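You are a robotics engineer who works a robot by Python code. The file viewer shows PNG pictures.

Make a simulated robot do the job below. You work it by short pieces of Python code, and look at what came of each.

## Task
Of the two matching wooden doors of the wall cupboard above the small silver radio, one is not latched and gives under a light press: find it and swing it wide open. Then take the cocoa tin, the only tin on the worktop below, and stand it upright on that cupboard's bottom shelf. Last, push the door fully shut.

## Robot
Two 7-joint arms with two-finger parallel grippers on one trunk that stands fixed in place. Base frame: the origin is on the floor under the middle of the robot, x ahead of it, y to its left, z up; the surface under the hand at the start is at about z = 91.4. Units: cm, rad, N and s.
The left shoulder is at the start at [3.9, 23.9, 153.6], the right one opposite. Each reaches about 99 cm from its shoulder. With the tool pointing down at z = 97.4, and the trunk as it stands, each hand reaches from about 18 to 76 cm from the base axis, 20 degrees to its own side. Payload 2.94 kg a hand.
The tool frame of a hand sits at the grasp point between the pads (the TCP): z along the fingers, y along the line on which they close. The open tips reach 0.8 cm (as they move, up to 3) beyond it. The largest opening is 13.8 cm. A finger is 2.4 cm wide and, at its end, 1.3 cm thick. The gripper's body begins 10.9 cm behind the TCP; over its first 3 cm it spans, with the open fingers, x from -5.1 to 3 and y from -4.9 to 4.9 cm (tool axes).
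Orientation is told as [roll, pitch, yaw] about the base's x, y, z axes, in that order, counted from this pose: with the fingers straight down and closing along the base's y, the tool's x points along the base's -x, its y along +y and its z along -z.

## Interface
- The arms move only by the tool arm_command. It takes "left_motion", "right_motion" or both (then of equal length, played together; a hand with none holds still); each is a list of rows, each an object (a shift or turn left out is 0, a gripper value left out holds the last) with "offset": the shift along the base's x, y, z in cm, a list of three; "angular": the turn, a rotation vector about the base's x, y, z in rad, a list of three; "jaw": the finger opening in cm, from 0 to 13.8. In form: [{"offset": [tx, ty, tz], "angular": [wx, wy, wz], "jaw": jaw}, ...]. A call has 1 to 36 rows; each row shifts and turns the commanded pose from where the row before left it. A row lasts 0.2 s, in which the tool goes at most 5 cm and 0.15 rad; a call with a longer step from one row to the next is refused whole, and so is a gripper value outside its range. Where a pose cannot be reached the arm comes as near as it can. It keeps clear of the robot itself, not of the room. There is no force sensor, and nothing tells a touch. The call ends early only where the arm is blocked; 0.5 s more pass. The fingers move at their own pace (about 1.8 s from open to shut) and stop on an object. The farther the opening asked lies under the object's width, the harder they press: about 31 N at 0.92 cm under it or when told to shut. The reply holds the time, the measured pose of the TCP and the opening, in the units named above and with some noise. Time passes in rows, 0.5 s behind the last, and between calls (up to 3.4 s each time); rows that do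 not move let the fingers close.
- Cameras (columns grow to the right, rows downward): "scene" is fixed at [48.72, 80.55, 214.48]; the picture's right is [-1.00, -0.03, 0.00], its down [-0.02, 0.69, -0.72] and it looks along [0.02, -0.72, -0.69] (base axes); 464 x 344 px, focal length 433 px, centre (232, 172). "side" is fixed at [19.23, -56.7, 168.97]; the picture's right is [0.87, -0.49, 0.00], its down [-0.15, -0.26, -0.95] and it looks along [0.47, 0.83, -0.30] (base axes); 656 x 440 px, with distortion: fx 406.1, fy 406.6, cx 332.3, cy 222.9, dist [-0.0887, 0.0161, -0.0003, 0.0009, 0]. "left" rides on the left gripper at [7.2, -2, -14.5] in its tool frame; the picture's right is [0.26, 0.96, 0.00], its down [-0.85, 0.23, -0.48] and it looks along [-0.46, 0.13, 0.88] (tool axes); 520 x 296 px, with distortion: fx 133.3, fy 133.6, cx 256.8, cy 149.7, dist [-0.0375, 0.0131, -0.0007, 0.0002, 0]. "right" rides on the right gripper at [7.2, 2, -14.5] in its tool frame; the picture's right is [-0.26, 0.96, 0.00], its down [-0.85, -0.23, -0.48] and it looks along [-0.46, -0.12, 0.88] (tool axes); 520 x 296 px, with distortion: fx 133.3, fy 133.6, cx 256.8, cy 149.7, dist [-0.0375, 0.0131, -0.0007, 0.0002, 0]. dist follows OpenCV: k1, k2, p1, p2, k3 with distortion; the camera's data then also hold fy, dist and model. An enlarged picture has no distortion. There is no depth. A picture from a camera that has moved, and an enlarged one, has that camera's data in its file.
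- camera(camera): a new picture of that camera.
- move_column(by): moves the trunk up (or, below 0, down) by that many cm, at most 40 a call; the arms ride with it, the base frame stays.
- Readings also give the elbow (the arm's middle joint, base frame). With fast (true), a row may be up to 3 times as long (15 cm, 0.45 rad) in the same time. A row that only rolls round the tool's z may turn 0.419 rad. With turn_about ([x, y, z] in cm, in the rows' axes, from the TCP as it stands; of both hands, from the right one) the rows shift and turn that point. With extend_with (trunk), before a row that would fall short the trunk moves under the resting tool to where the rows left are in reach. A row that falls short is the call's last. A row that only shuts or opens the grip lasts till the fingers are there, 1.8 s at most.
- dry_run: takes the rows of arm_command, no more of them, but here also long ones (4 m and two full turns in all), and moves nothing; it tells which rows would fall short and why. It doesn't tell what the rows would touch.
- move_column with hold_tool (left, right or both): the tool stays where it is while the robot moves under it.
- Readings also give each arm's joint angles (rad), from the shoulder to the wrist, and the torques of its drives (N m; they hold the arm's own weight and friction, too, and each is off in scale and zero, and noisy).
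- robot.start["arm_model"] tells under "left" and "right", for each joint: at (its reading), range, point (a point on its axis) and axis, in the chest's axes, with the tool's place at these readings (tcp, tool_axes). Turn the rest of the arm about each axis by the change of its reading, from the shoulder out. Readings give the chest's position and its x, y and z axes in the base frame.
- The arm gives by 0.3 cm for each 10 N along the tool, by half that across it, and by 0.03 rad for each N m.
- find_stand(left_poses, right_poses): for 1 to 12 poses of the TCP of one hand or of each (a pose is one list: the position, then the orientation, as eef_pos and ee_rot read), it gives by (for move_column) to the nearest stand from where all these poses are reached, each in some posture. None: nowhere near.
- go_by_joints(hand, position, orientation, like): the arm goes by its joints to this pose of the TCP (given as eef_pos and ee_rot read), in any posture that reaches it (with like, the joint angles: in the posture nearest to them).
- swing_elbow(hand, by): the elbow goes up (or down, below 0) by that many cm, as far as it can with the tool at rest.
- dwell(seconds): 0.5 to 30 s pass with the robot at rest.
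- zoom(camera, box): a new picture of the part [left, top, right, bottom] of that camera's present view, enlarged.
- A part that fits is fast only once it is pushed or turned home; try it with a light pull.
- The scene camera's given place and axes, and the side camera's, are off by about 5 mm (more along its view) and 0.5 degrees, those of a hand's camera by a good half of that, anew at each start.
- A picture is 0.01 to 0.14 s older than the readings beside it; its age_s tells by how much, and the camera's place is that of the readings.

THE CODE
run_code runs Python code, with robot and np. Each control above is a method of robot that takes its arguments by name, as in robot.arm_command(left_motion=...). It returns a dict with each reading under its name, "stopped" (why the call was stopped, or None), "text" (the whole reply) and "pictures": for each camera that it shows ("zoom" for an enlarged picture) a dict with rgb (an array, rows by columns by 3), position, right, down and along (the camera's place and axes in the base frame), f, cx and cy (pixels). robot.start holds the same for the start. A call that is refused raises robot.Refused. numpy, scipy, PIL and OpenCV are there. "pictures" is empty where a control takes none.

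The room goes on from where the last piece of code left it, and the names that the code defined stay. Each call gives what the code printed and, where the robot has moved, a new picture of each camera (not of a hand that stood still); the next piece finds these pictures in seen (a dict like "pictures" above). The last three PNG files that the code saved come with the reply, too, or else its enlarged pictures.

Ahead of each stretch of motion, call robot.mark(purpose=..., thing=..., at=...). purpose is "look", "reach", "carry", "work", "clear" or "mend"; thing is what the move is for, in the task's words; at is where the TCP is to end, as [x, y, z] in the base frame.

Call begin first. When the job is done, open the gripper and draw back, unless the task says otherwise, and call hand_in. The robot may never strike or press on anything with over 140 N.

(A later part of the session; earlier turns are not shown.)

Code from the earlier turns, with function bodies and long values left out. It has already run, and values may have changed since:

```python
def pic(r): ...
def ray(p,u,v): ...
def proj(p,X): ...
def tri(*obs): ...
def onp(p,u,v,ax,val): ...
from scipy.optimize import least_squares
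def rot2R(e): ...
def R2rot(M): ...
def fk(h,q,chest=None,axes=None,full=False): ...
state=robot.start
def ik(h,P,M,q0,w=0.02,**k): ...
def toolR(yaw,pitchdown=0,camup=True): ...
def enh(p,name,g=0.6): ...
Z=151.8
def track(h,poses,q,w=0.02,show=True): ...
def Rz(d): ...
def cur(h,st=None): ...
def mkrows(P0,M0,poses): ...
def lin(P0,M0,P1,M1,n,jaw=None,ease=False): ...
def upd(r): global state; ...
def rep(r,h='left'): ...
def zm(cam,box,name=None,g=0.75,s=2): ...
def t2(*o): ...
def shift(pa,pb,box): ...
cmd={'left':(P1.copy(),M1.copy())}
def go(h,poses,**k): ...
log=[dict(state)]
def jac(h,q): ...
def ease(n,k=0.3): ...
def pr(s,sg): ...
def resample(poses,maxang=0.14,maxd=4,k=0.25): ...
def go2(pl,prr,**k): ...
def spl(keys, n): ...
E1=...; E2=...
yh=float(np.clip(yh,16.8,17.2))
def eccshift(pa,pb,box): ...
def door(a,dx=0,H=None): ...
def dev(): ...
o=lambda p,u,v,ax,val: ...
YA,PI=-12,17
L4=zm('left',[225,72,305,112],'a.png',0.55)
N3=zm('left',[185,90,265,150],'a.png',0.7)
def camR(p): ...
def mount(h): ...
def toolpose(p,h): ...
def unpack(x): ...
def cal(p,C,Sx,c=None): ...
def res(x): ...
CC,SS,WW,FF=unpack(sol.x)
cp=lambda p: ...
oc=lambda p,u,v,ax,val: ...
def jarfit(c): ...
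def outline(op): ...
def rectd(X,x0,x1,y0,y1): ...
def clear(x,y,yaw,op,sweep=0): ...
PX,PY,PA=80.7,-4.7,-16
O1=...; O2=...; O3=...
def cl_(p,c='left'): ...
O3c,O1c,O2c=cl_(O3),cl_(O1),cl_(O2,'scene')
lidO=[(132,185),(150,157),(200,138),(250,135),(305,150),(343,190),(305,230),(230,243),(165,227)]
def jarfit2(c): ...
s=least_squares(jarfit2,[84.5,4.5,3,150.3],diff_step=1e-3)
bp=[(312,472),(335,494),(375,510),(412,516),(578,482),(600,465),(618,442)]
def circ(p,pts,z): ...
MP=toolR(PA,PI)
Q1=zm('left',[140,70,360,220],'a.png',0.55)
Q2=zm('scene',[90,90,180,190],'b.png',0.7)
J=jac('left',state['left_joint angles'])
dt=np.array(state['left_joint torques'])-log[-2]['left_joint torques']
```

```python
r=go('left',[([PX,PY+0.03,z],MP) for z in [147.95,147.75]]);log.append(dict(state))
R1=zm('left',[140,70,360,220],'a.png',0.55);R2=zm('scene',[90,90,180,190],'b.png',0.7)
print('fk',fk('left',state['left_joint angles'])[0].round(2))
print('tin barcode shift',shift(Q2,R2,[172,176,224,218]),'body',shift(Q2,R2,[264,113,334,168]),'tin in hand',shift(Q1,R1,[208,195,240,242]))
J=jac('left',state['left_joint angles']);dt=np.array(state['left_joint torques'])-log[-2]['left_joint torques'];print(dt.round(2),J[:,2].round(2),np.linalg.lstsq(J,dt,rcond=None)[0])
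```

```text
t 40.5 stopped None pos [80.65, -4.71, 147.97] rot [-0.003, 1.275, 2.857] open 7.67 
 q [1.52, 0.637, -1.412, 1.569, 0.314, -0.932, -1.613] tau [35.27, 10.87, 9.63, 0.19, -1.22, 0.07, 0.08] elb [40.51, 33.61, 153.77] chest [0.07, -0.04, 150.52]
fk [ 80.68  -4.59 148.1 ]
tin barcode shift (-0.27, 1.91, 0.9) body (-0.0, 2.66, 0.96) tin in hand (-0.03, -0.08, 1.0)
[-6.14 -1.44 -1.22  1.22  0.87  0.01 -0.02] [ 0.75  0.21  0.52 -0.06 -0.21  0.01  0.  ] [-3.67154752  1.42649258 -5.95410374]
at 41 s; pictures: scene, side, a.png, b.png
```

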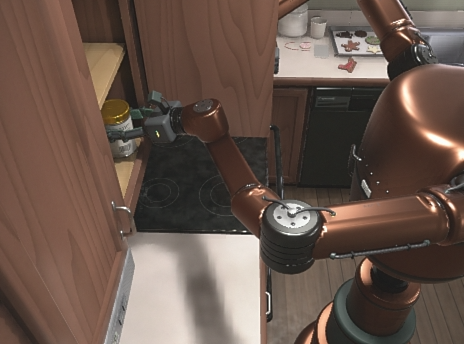

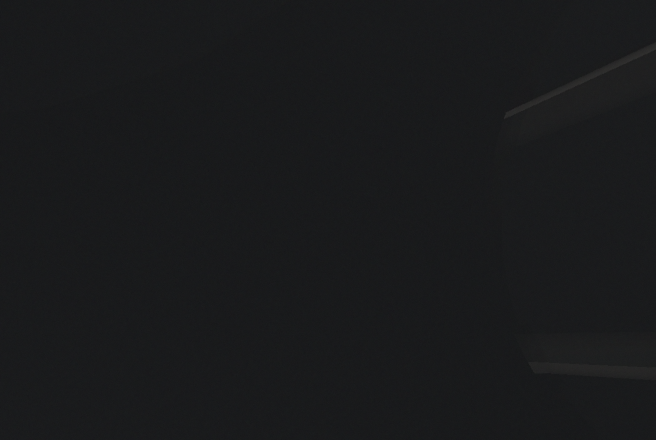

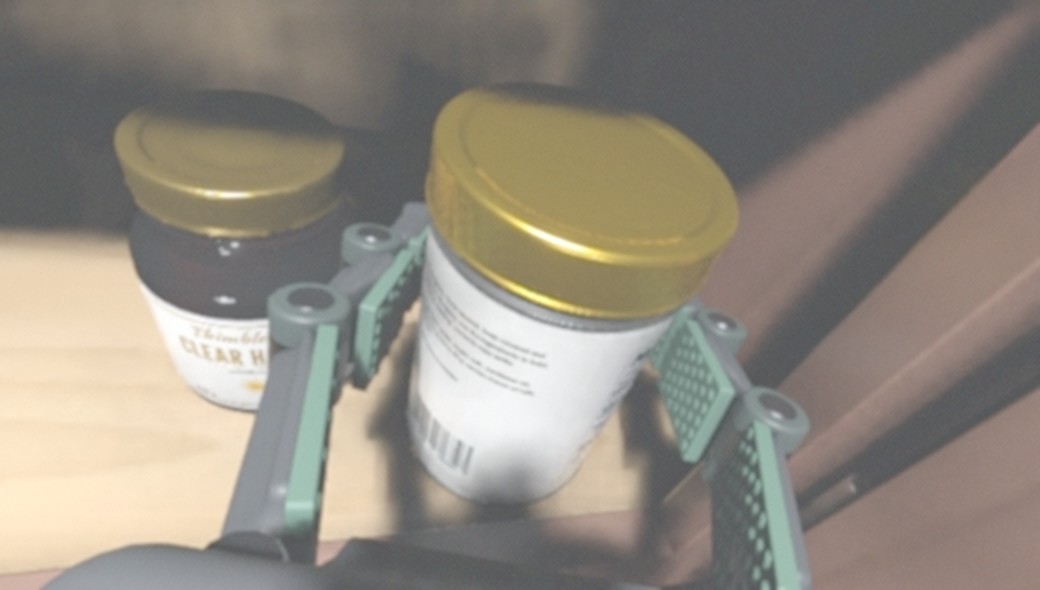

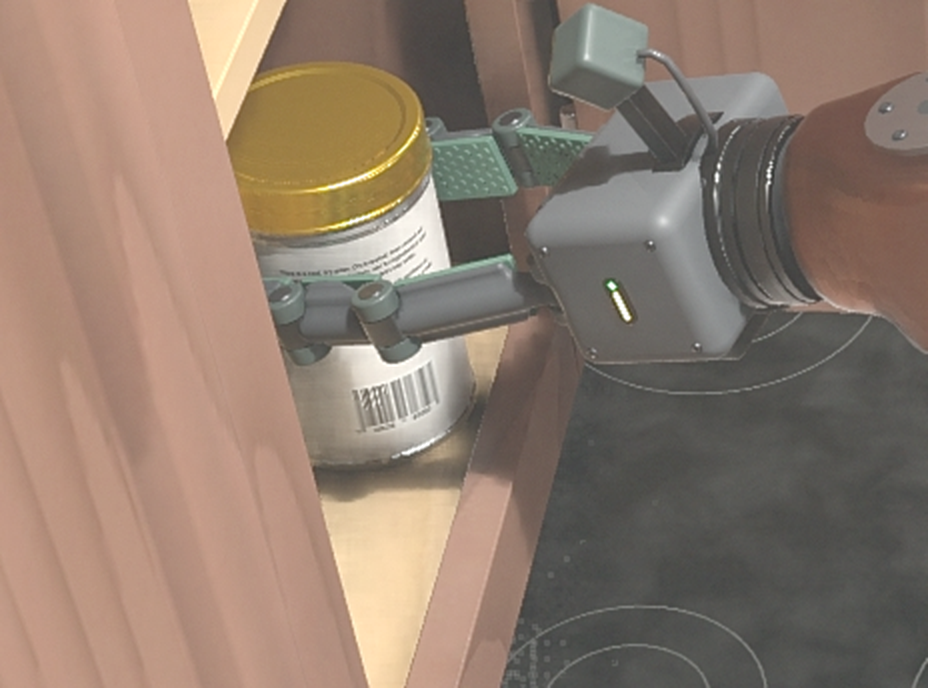

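```python
robot.mark(purpose='clear',thing='cocoa tin',at=[58,33,135])
r=go('left',[([PX,PY+0.03,147.75],MP,8.6)]);log.append(dict(state))
S1=zm('left',[140,70,360,220],'a.png',0.55);S2=zm('scene',[90,90,180,190],'b.png',0.7)
print('tin barcode shift',shift(R2,S2,[172,180,224,220]),'body',shift(R2,S2,[264,113,334,168]),'jar',shift(R1,S1,[60,45,130,190]),'tin in hand',shift(R1,S1,[208,195,240,242]))
```

```text
t 41.1 stopped None pos [80.77, -4.78, 147.9] rot [-0.003, 1.276, 2.858] open 8.64 
 q [1.517, 0.634, -1.414, 1.567, 0.307, -0.932, -1.609] tau [36.98, 13.1, 10.5, -0.46, -1.37, 0.05, 0.07] elb [40.79, 33.47, 153.71] chest [0.06, -0.04, 150.51]
tin barcode shift (7.28, -44.28, 0.53) body (0.87, 3.2, 0.97) jar (-5.45, -4.83, 0.93) tin in hand (-0.47, -1.68, 0.97)
at 41 s; pictures: scene, left, side, a.png, b.png
```

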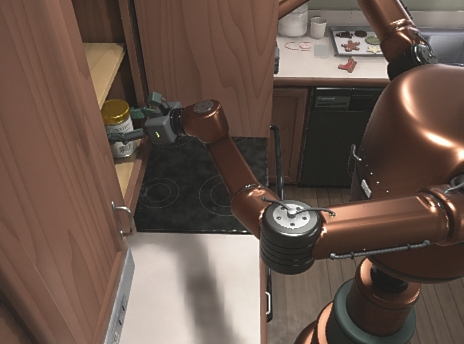

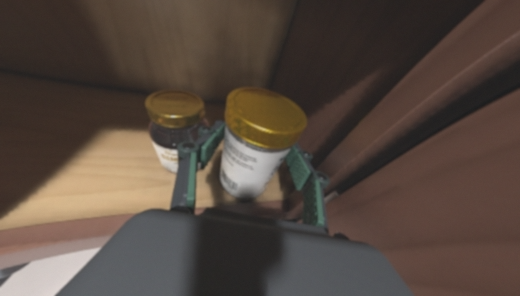

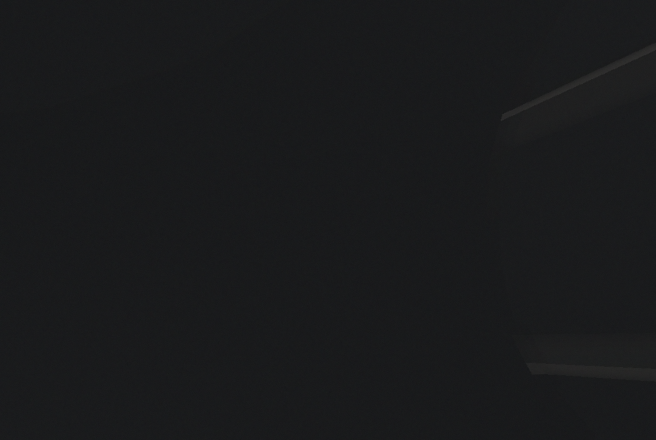

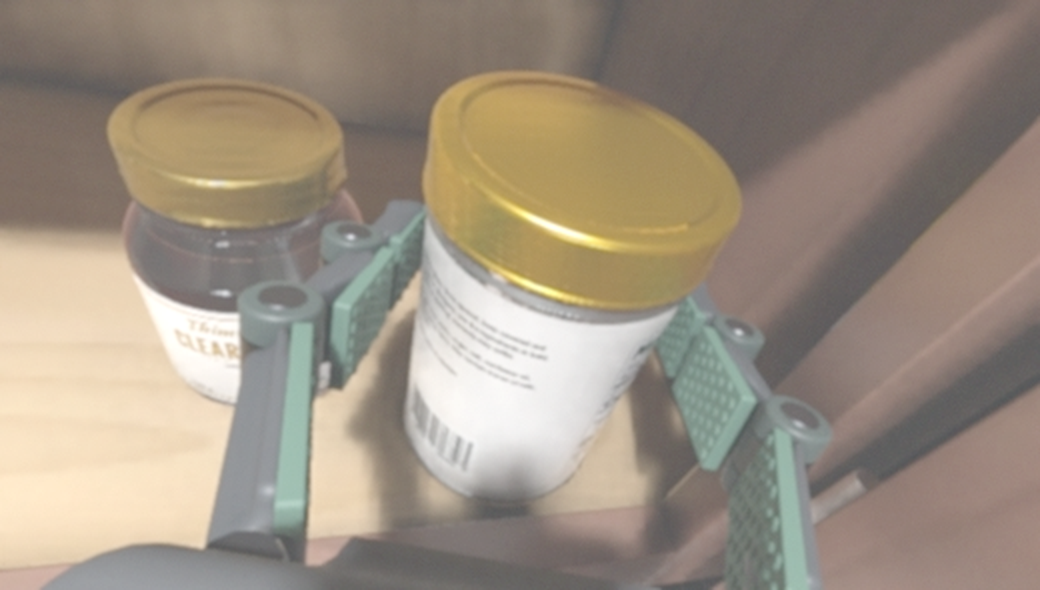

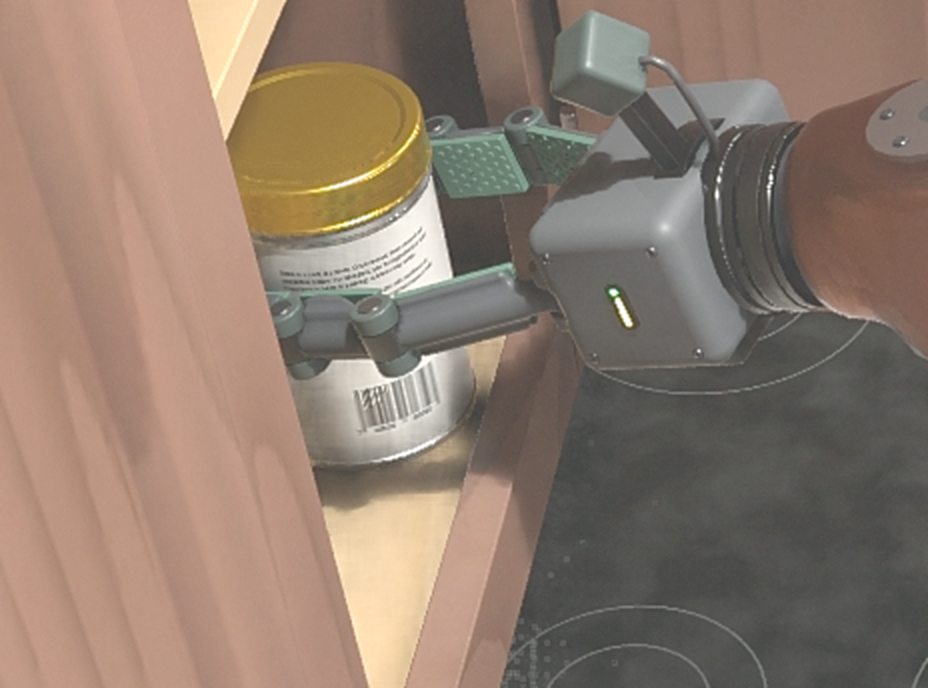

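```python
a=np.array([np.cos(np.radians(PA)),np.sin(np.radians(PA)),0]);n=np.array([-a[1],a[0],0]);B0=np.array([PX,PY+0.03,147.75])
ps=[(B0-b*a+l*n+[0,0,dz_],MP) for b,l,dz_ in [(0.6,0.1,0.2),(1.6,0.2,0.5),(2.8,0.27,0.8),(4.1,0.4,1.1),(5.7,0.8,1.4),(8,1.5,1.6),(11,2.5,1.6),(14,4,1.4)]]
r=go('left',ps);log.append(dict(state))
T1=zm('left',[160,50,380,200],'a.png',0.6);T2=zm('scene',[90,90,180,190],'b.png',0.7)
print('tin lid shift',shift(S2,T2,[135,35,205,110]))
```

```text
t 43.8 stopped None pos [68.26, 3.25, 149.09] rot [-0.003, 1.276, 2.857] open 8.64 
 q [1.477, 0.956, -1.395, 2.115, 0.283, -1.145, -1.527] tau [31.11, 10.92, 10.39, -0.41, -1.57, 0.14, 0.14] elb [35.89, 44.7, 155.87] chest [0.08, 0.04, 150.17]
tin lid shift (0.01, 0.0, 0.99)
at 44 s; pictures: scene, left, side, a.png, b.png
```

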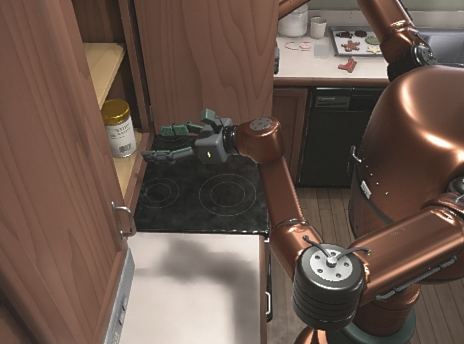

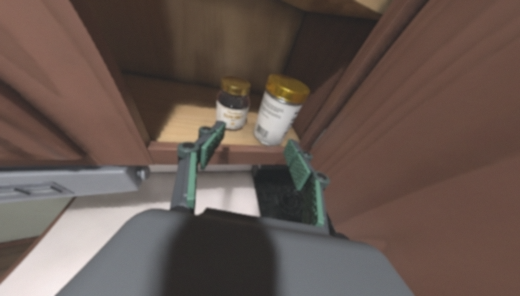

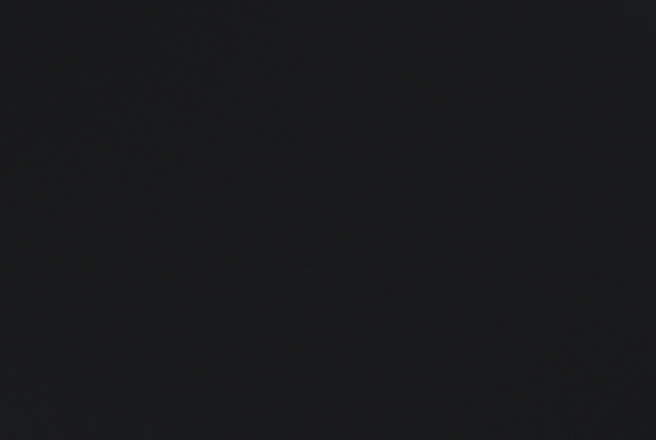

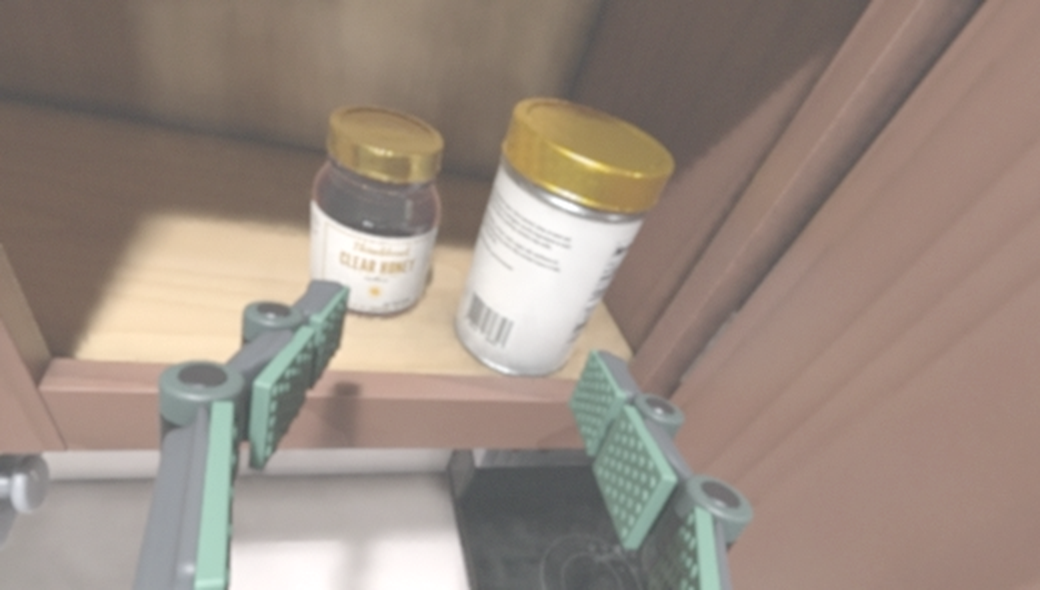

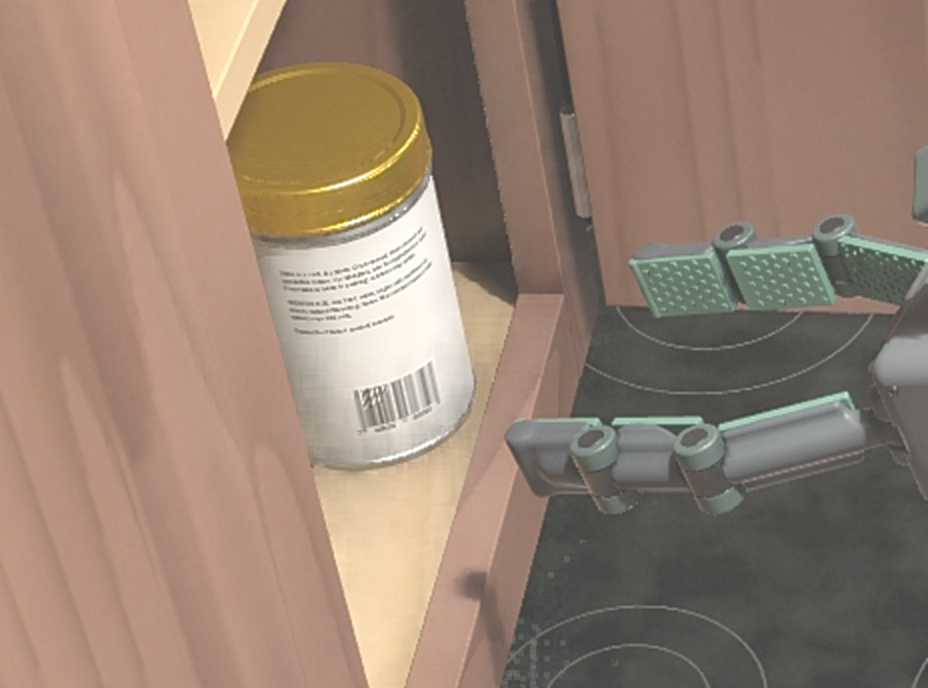

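```python
Pl=cmd['left'][0]
pl=spl([(0,*Pl,PA,PI),(3,63.5,11,147.5,-14,PI),(7,59,26,141,-9,15),(12,56,39,133,-4,14)],12)
angs=[88]*5+[87,84,80,75.5,71,66.5,62,57.5,52.5,47,41,35,29,23.5,18.5,14.5,11.5,9.5,8]
pr_=[door(a_) for a_ in angs]
rl=mkrows(*cmd['left'],pl);rr=mkrows(*cmd['right'],pr_)
d=robot.dry_run(left_motion=rl+[{'offset':[0,0,0]}]*(len(rr)-len(rl)),right_motion=rr)['text'];print(d)
if 'every row' in d:
    robot.mark(purpose='work',thing='right cupboard door: push shut',at=[69.8,yh,Z])
    r=go2(pl,pr_);dev();log.append(dict(state))
    U1=zm('scene',[90,110,230,215],'a.png',0.8);U3=zm('right',[175,85,315,175],'c.png',1)
```

```text
every row is in reach
t 50.1 stopped None pos [55.7, 38.97, 133.16] rot [0.009, 1.323, 3.081] open 8.64 
 q [0.703, 1.758, -1.372, 2.25, -0.682, -0.752, -0.846] tau [14.86, 20.69, 7.77, 2.92, -0.45, -0.74, 0.16] elb [8.7, 61.49, 156.67] chest [0.17, 0.05, 150.3]
t 50.1 stopped None pos [64.8, 16.1, 151.59] rot [0.297, 1.564, -2.703] open 0.8 
 q [2.007, 0.38, -1.904, 1.85, 0.3, -1.508, -0.892] tau [26.12, 15.34, 13.04, -8.75, -2.87, -2.93, -0.09] elb [38.74, -19.41, 167.47] chest [0.17, 0.05, 150.3]
dev in tool axes [-0.21 -0.11  0.29] fk [-0.29  0.07  0.14] rot [-0.003  0.006  0.002]
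at 50 s; pictures: scene, right, left, side, a.png, c.png
```

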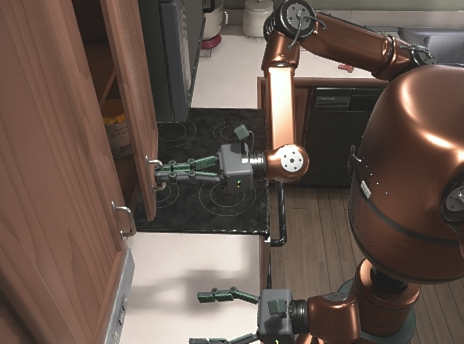

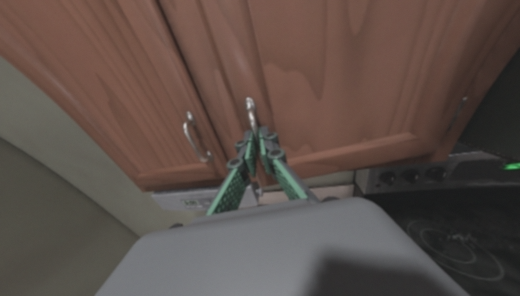

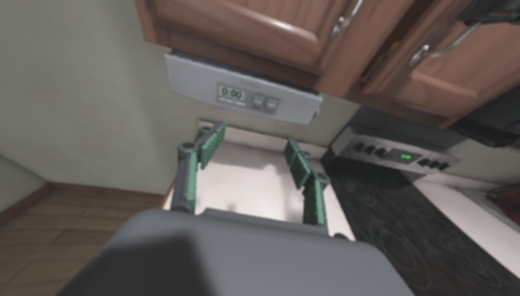

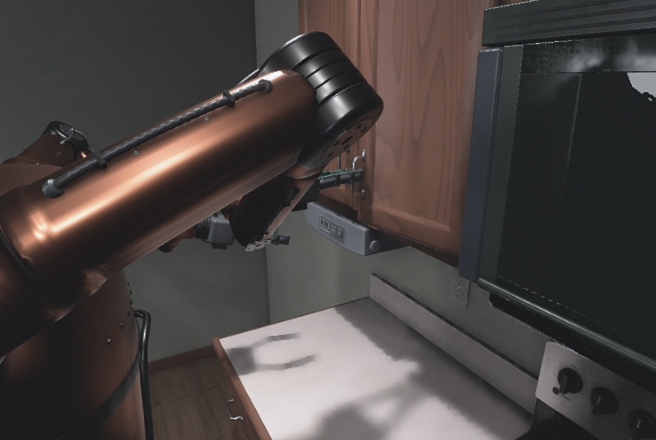

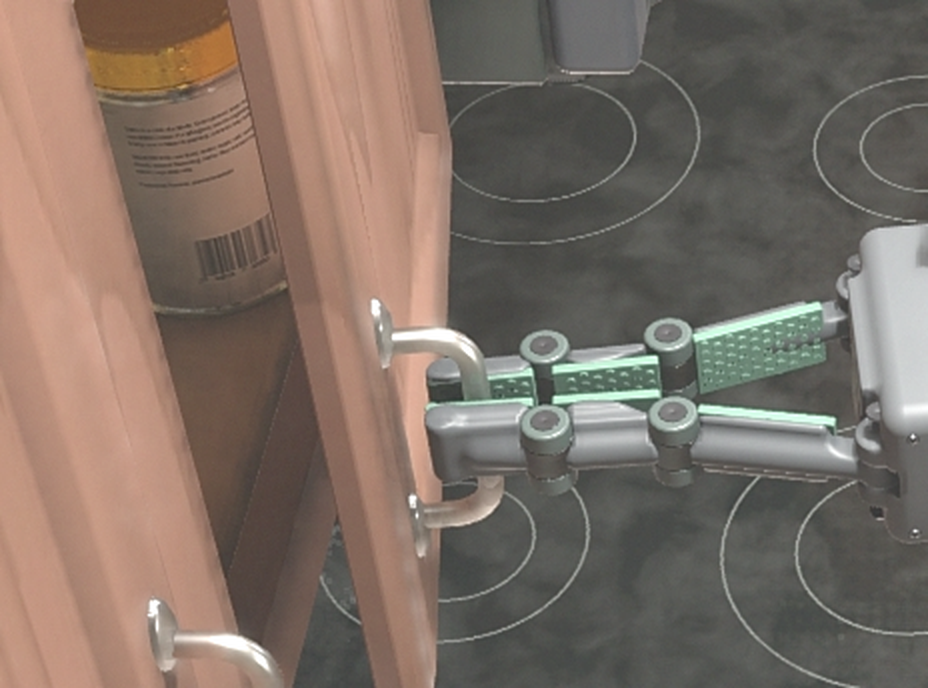

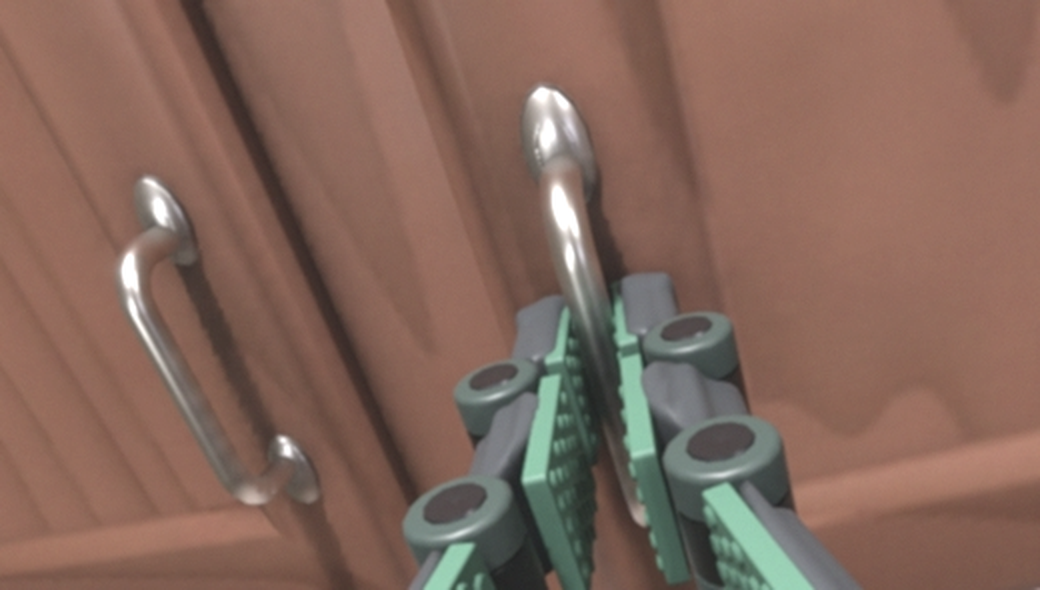

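```python
ps=[door(a_,dx)+(2.2,) for a_,dx in [(8,0.05),(7.8,0.4),(7.2,0.8),(6,0.95),(4.5,0.95),(3,0.95),(1.8,0.95),(0.9,1.0),(0.3,1.1),(0,1.3)]]
r=go('right',ps);dev();log.append(dict(state))
V1=zm('scene',[110,140,210,215],'a.png');V2=zm('side',[310,135,410,202],'b.png')
print('R vs start',shift(E1,V1,[68,68,115,105]),shift(E2,V2,[400,80,465,165]),'L',shift(E1,V1,[5,275,60,335]))
```

```text
t 53.0 stopped None pos [69.57, 16.88, 151.76] rot [-2.594, 1.569, 0.551] open 2.23 
 q [1.995, 0.258, -1.908, 1.599, 0.41, -1.496, -0.934] tau [21.73, 11.89, 9.38, -7.35, -0.85, -0.72, -0.04] elb [38.5, -15.35, 165.81] chest [-0.14, 0.11, 150.38]
dev in tool axes [-0.04  0.07 -0.23] fk [-0.08 -0.03 -0.44] rot [ 0.001 -0.002  0.003]
R vs start (-0.26, 0.01, 0.94) (0.31, -0.22, 0.98) L (0.0, -0.0, 1.0)
at 53 s; pictures: scene, right, side, a.png, b.png
```

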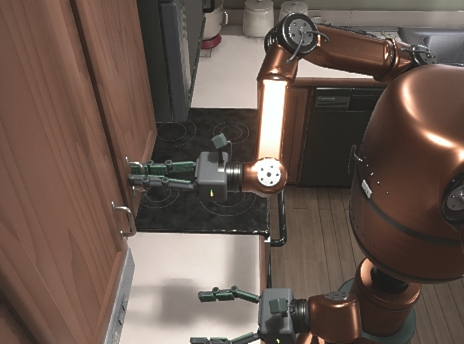

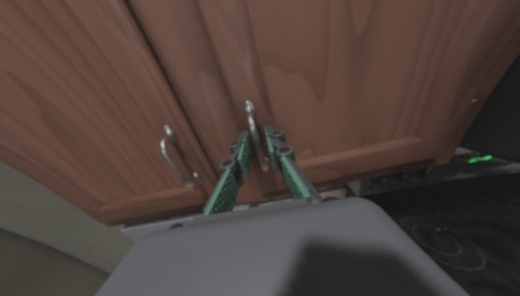

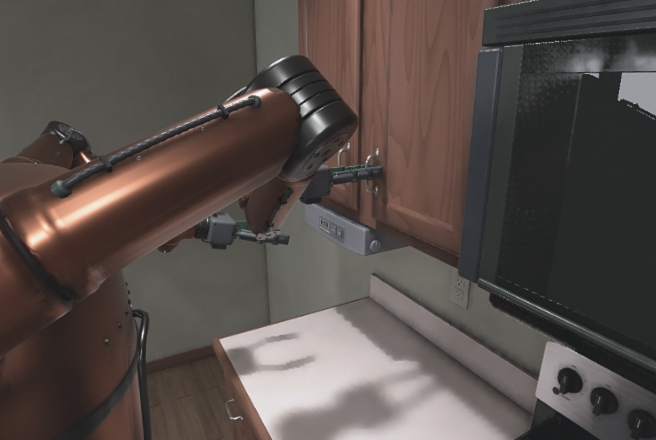

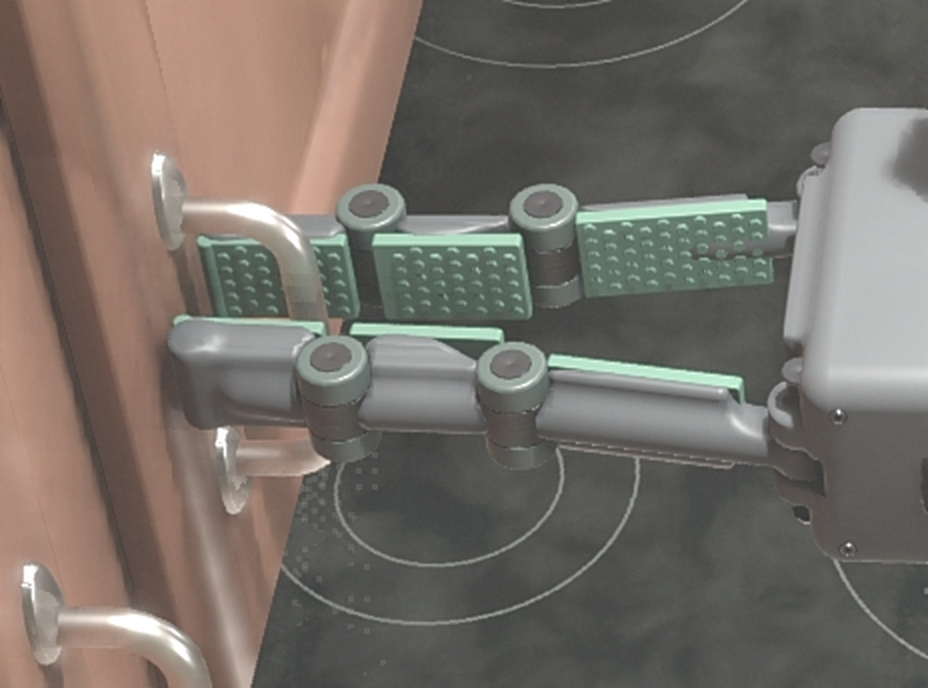

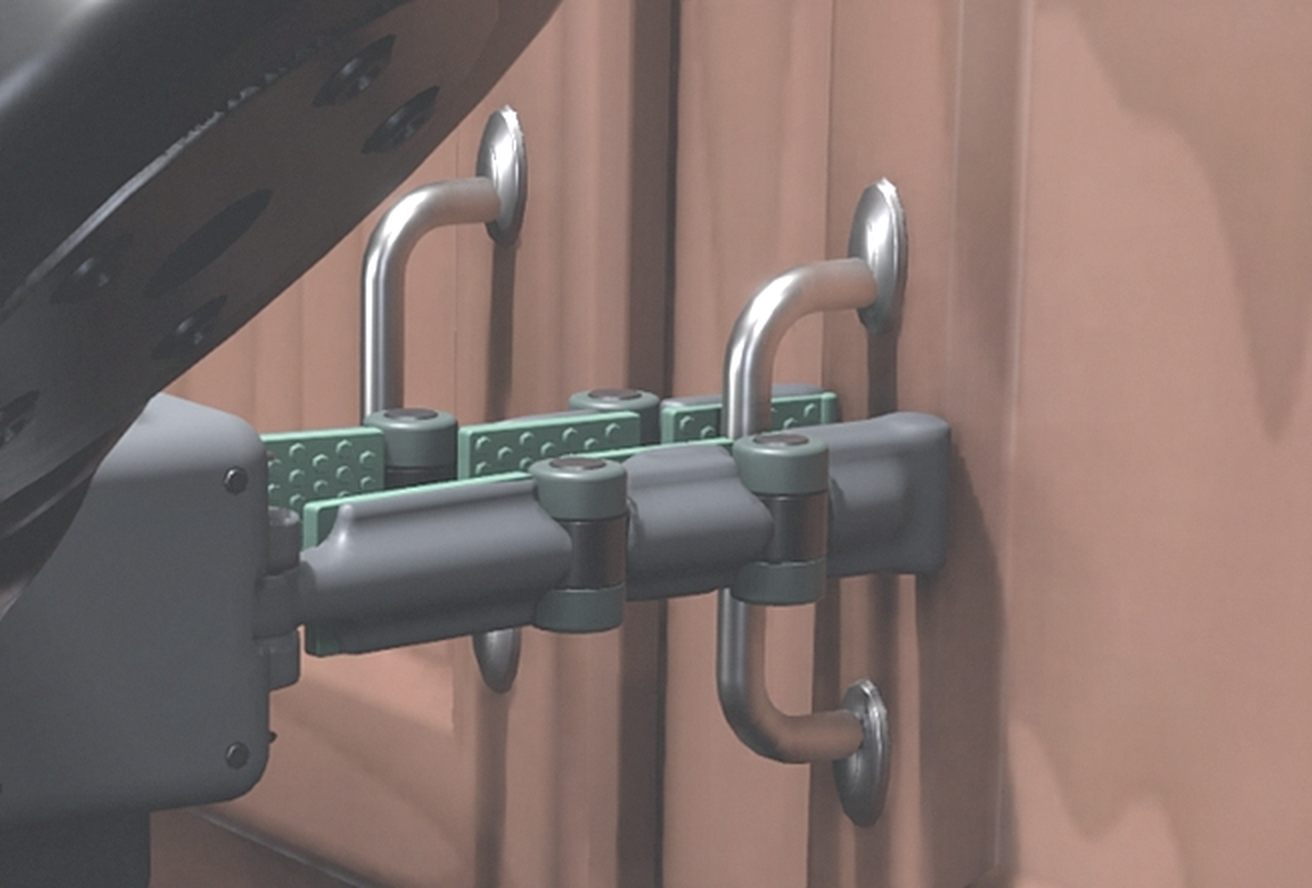

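```python
robot.mark(purpose='clear',thing='right cupboard door',at=[56,9,Z])
ps=spl([(0,69.8,yh,Z,0,0),(1,69,yh,Z,0,0),(3,65,yh,Z,0,0),(6,59.5,13,Z,9,0),(9,56,9,Z,18,0)],9)
ps=[p+((2.2 if i<3 else 10),) for i,p in enumerate(ps)]
d=robot.dry_run(right_motion=mkrows(*cmd['right'],ps))['text'];print(d)
if 'every row' in d:
    r=go('right',ps)
    W1=zm('scene',[110,140,210,215],'a.png');W2=zm('side',[310,135,410,202],'b.png')
    print('R vs start',shift(E1,W1,[68,68,115,105]),shift(E2,W2,[400,80,465,165]),'L',shift(E1,W1,[5,275,60,335]))
```

```text
every row is in reach
t 55.2 stopped None pos [55.93, 8.71, 151.82] rot [-2.003, 1.571, 1.452] open 10.0 
 q [2.019, 0.635, -1.974, 2.274, 0.079, -1.555, -0.833] tau [18.32, 6.76, 9.69, -2.54, -1.04, -0.91, -0.01] elb [37.43, -28.79, 169.93] chest [-0.08, -0.02, 150.39]
R vs start (-0.28, 0.03, 0.94) (0.41, 0.29, 0.85) L (0.01, -0.0, 1.0)
at 55 s; pictures: scene, right, side, a.png, b.png
```

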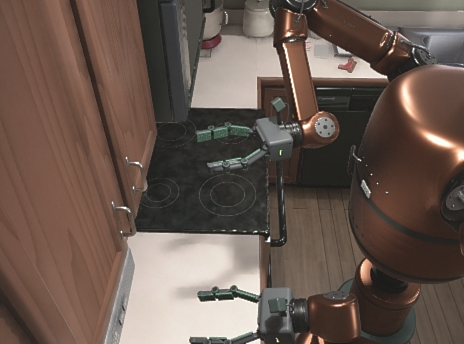

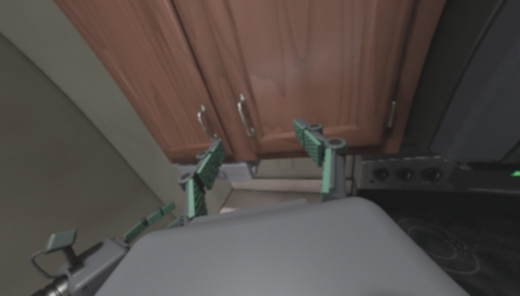

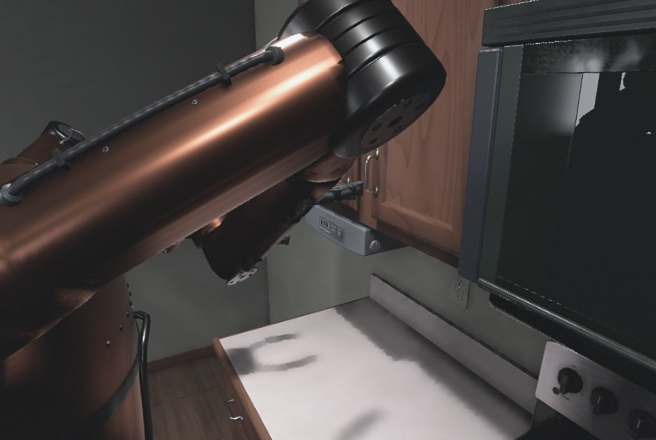

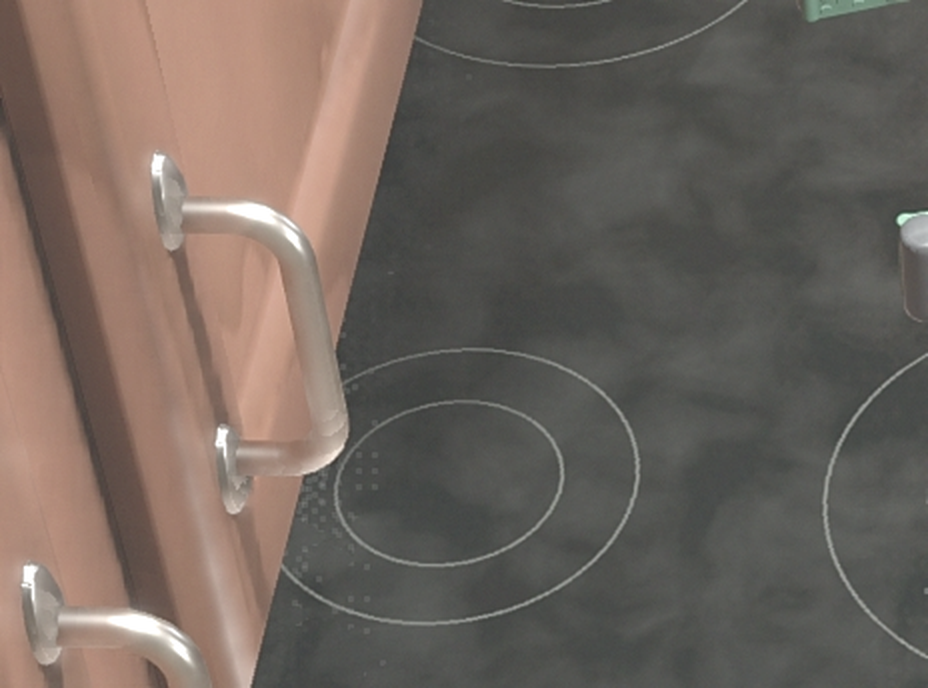

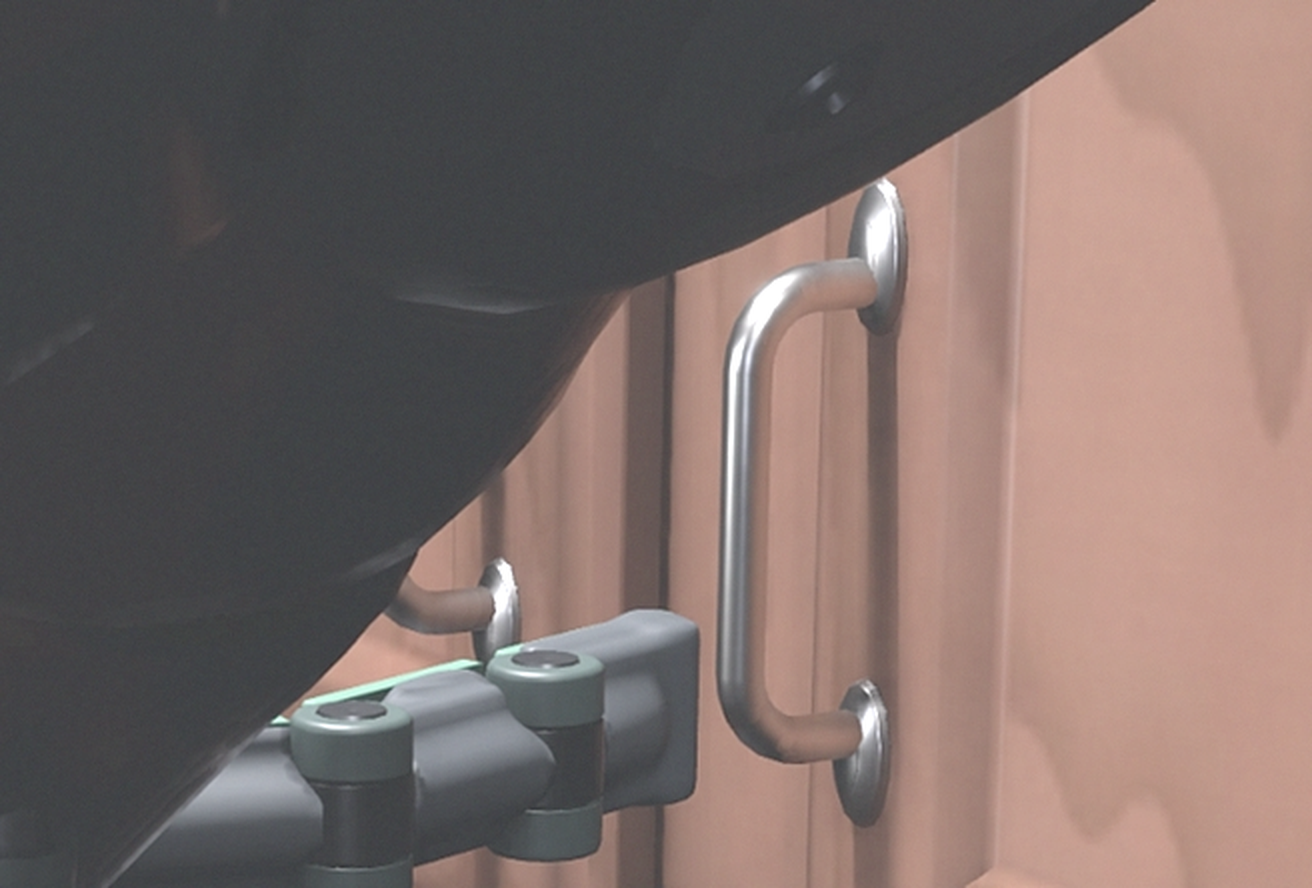

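Request:
hand_in()

```text
Handed in.
```

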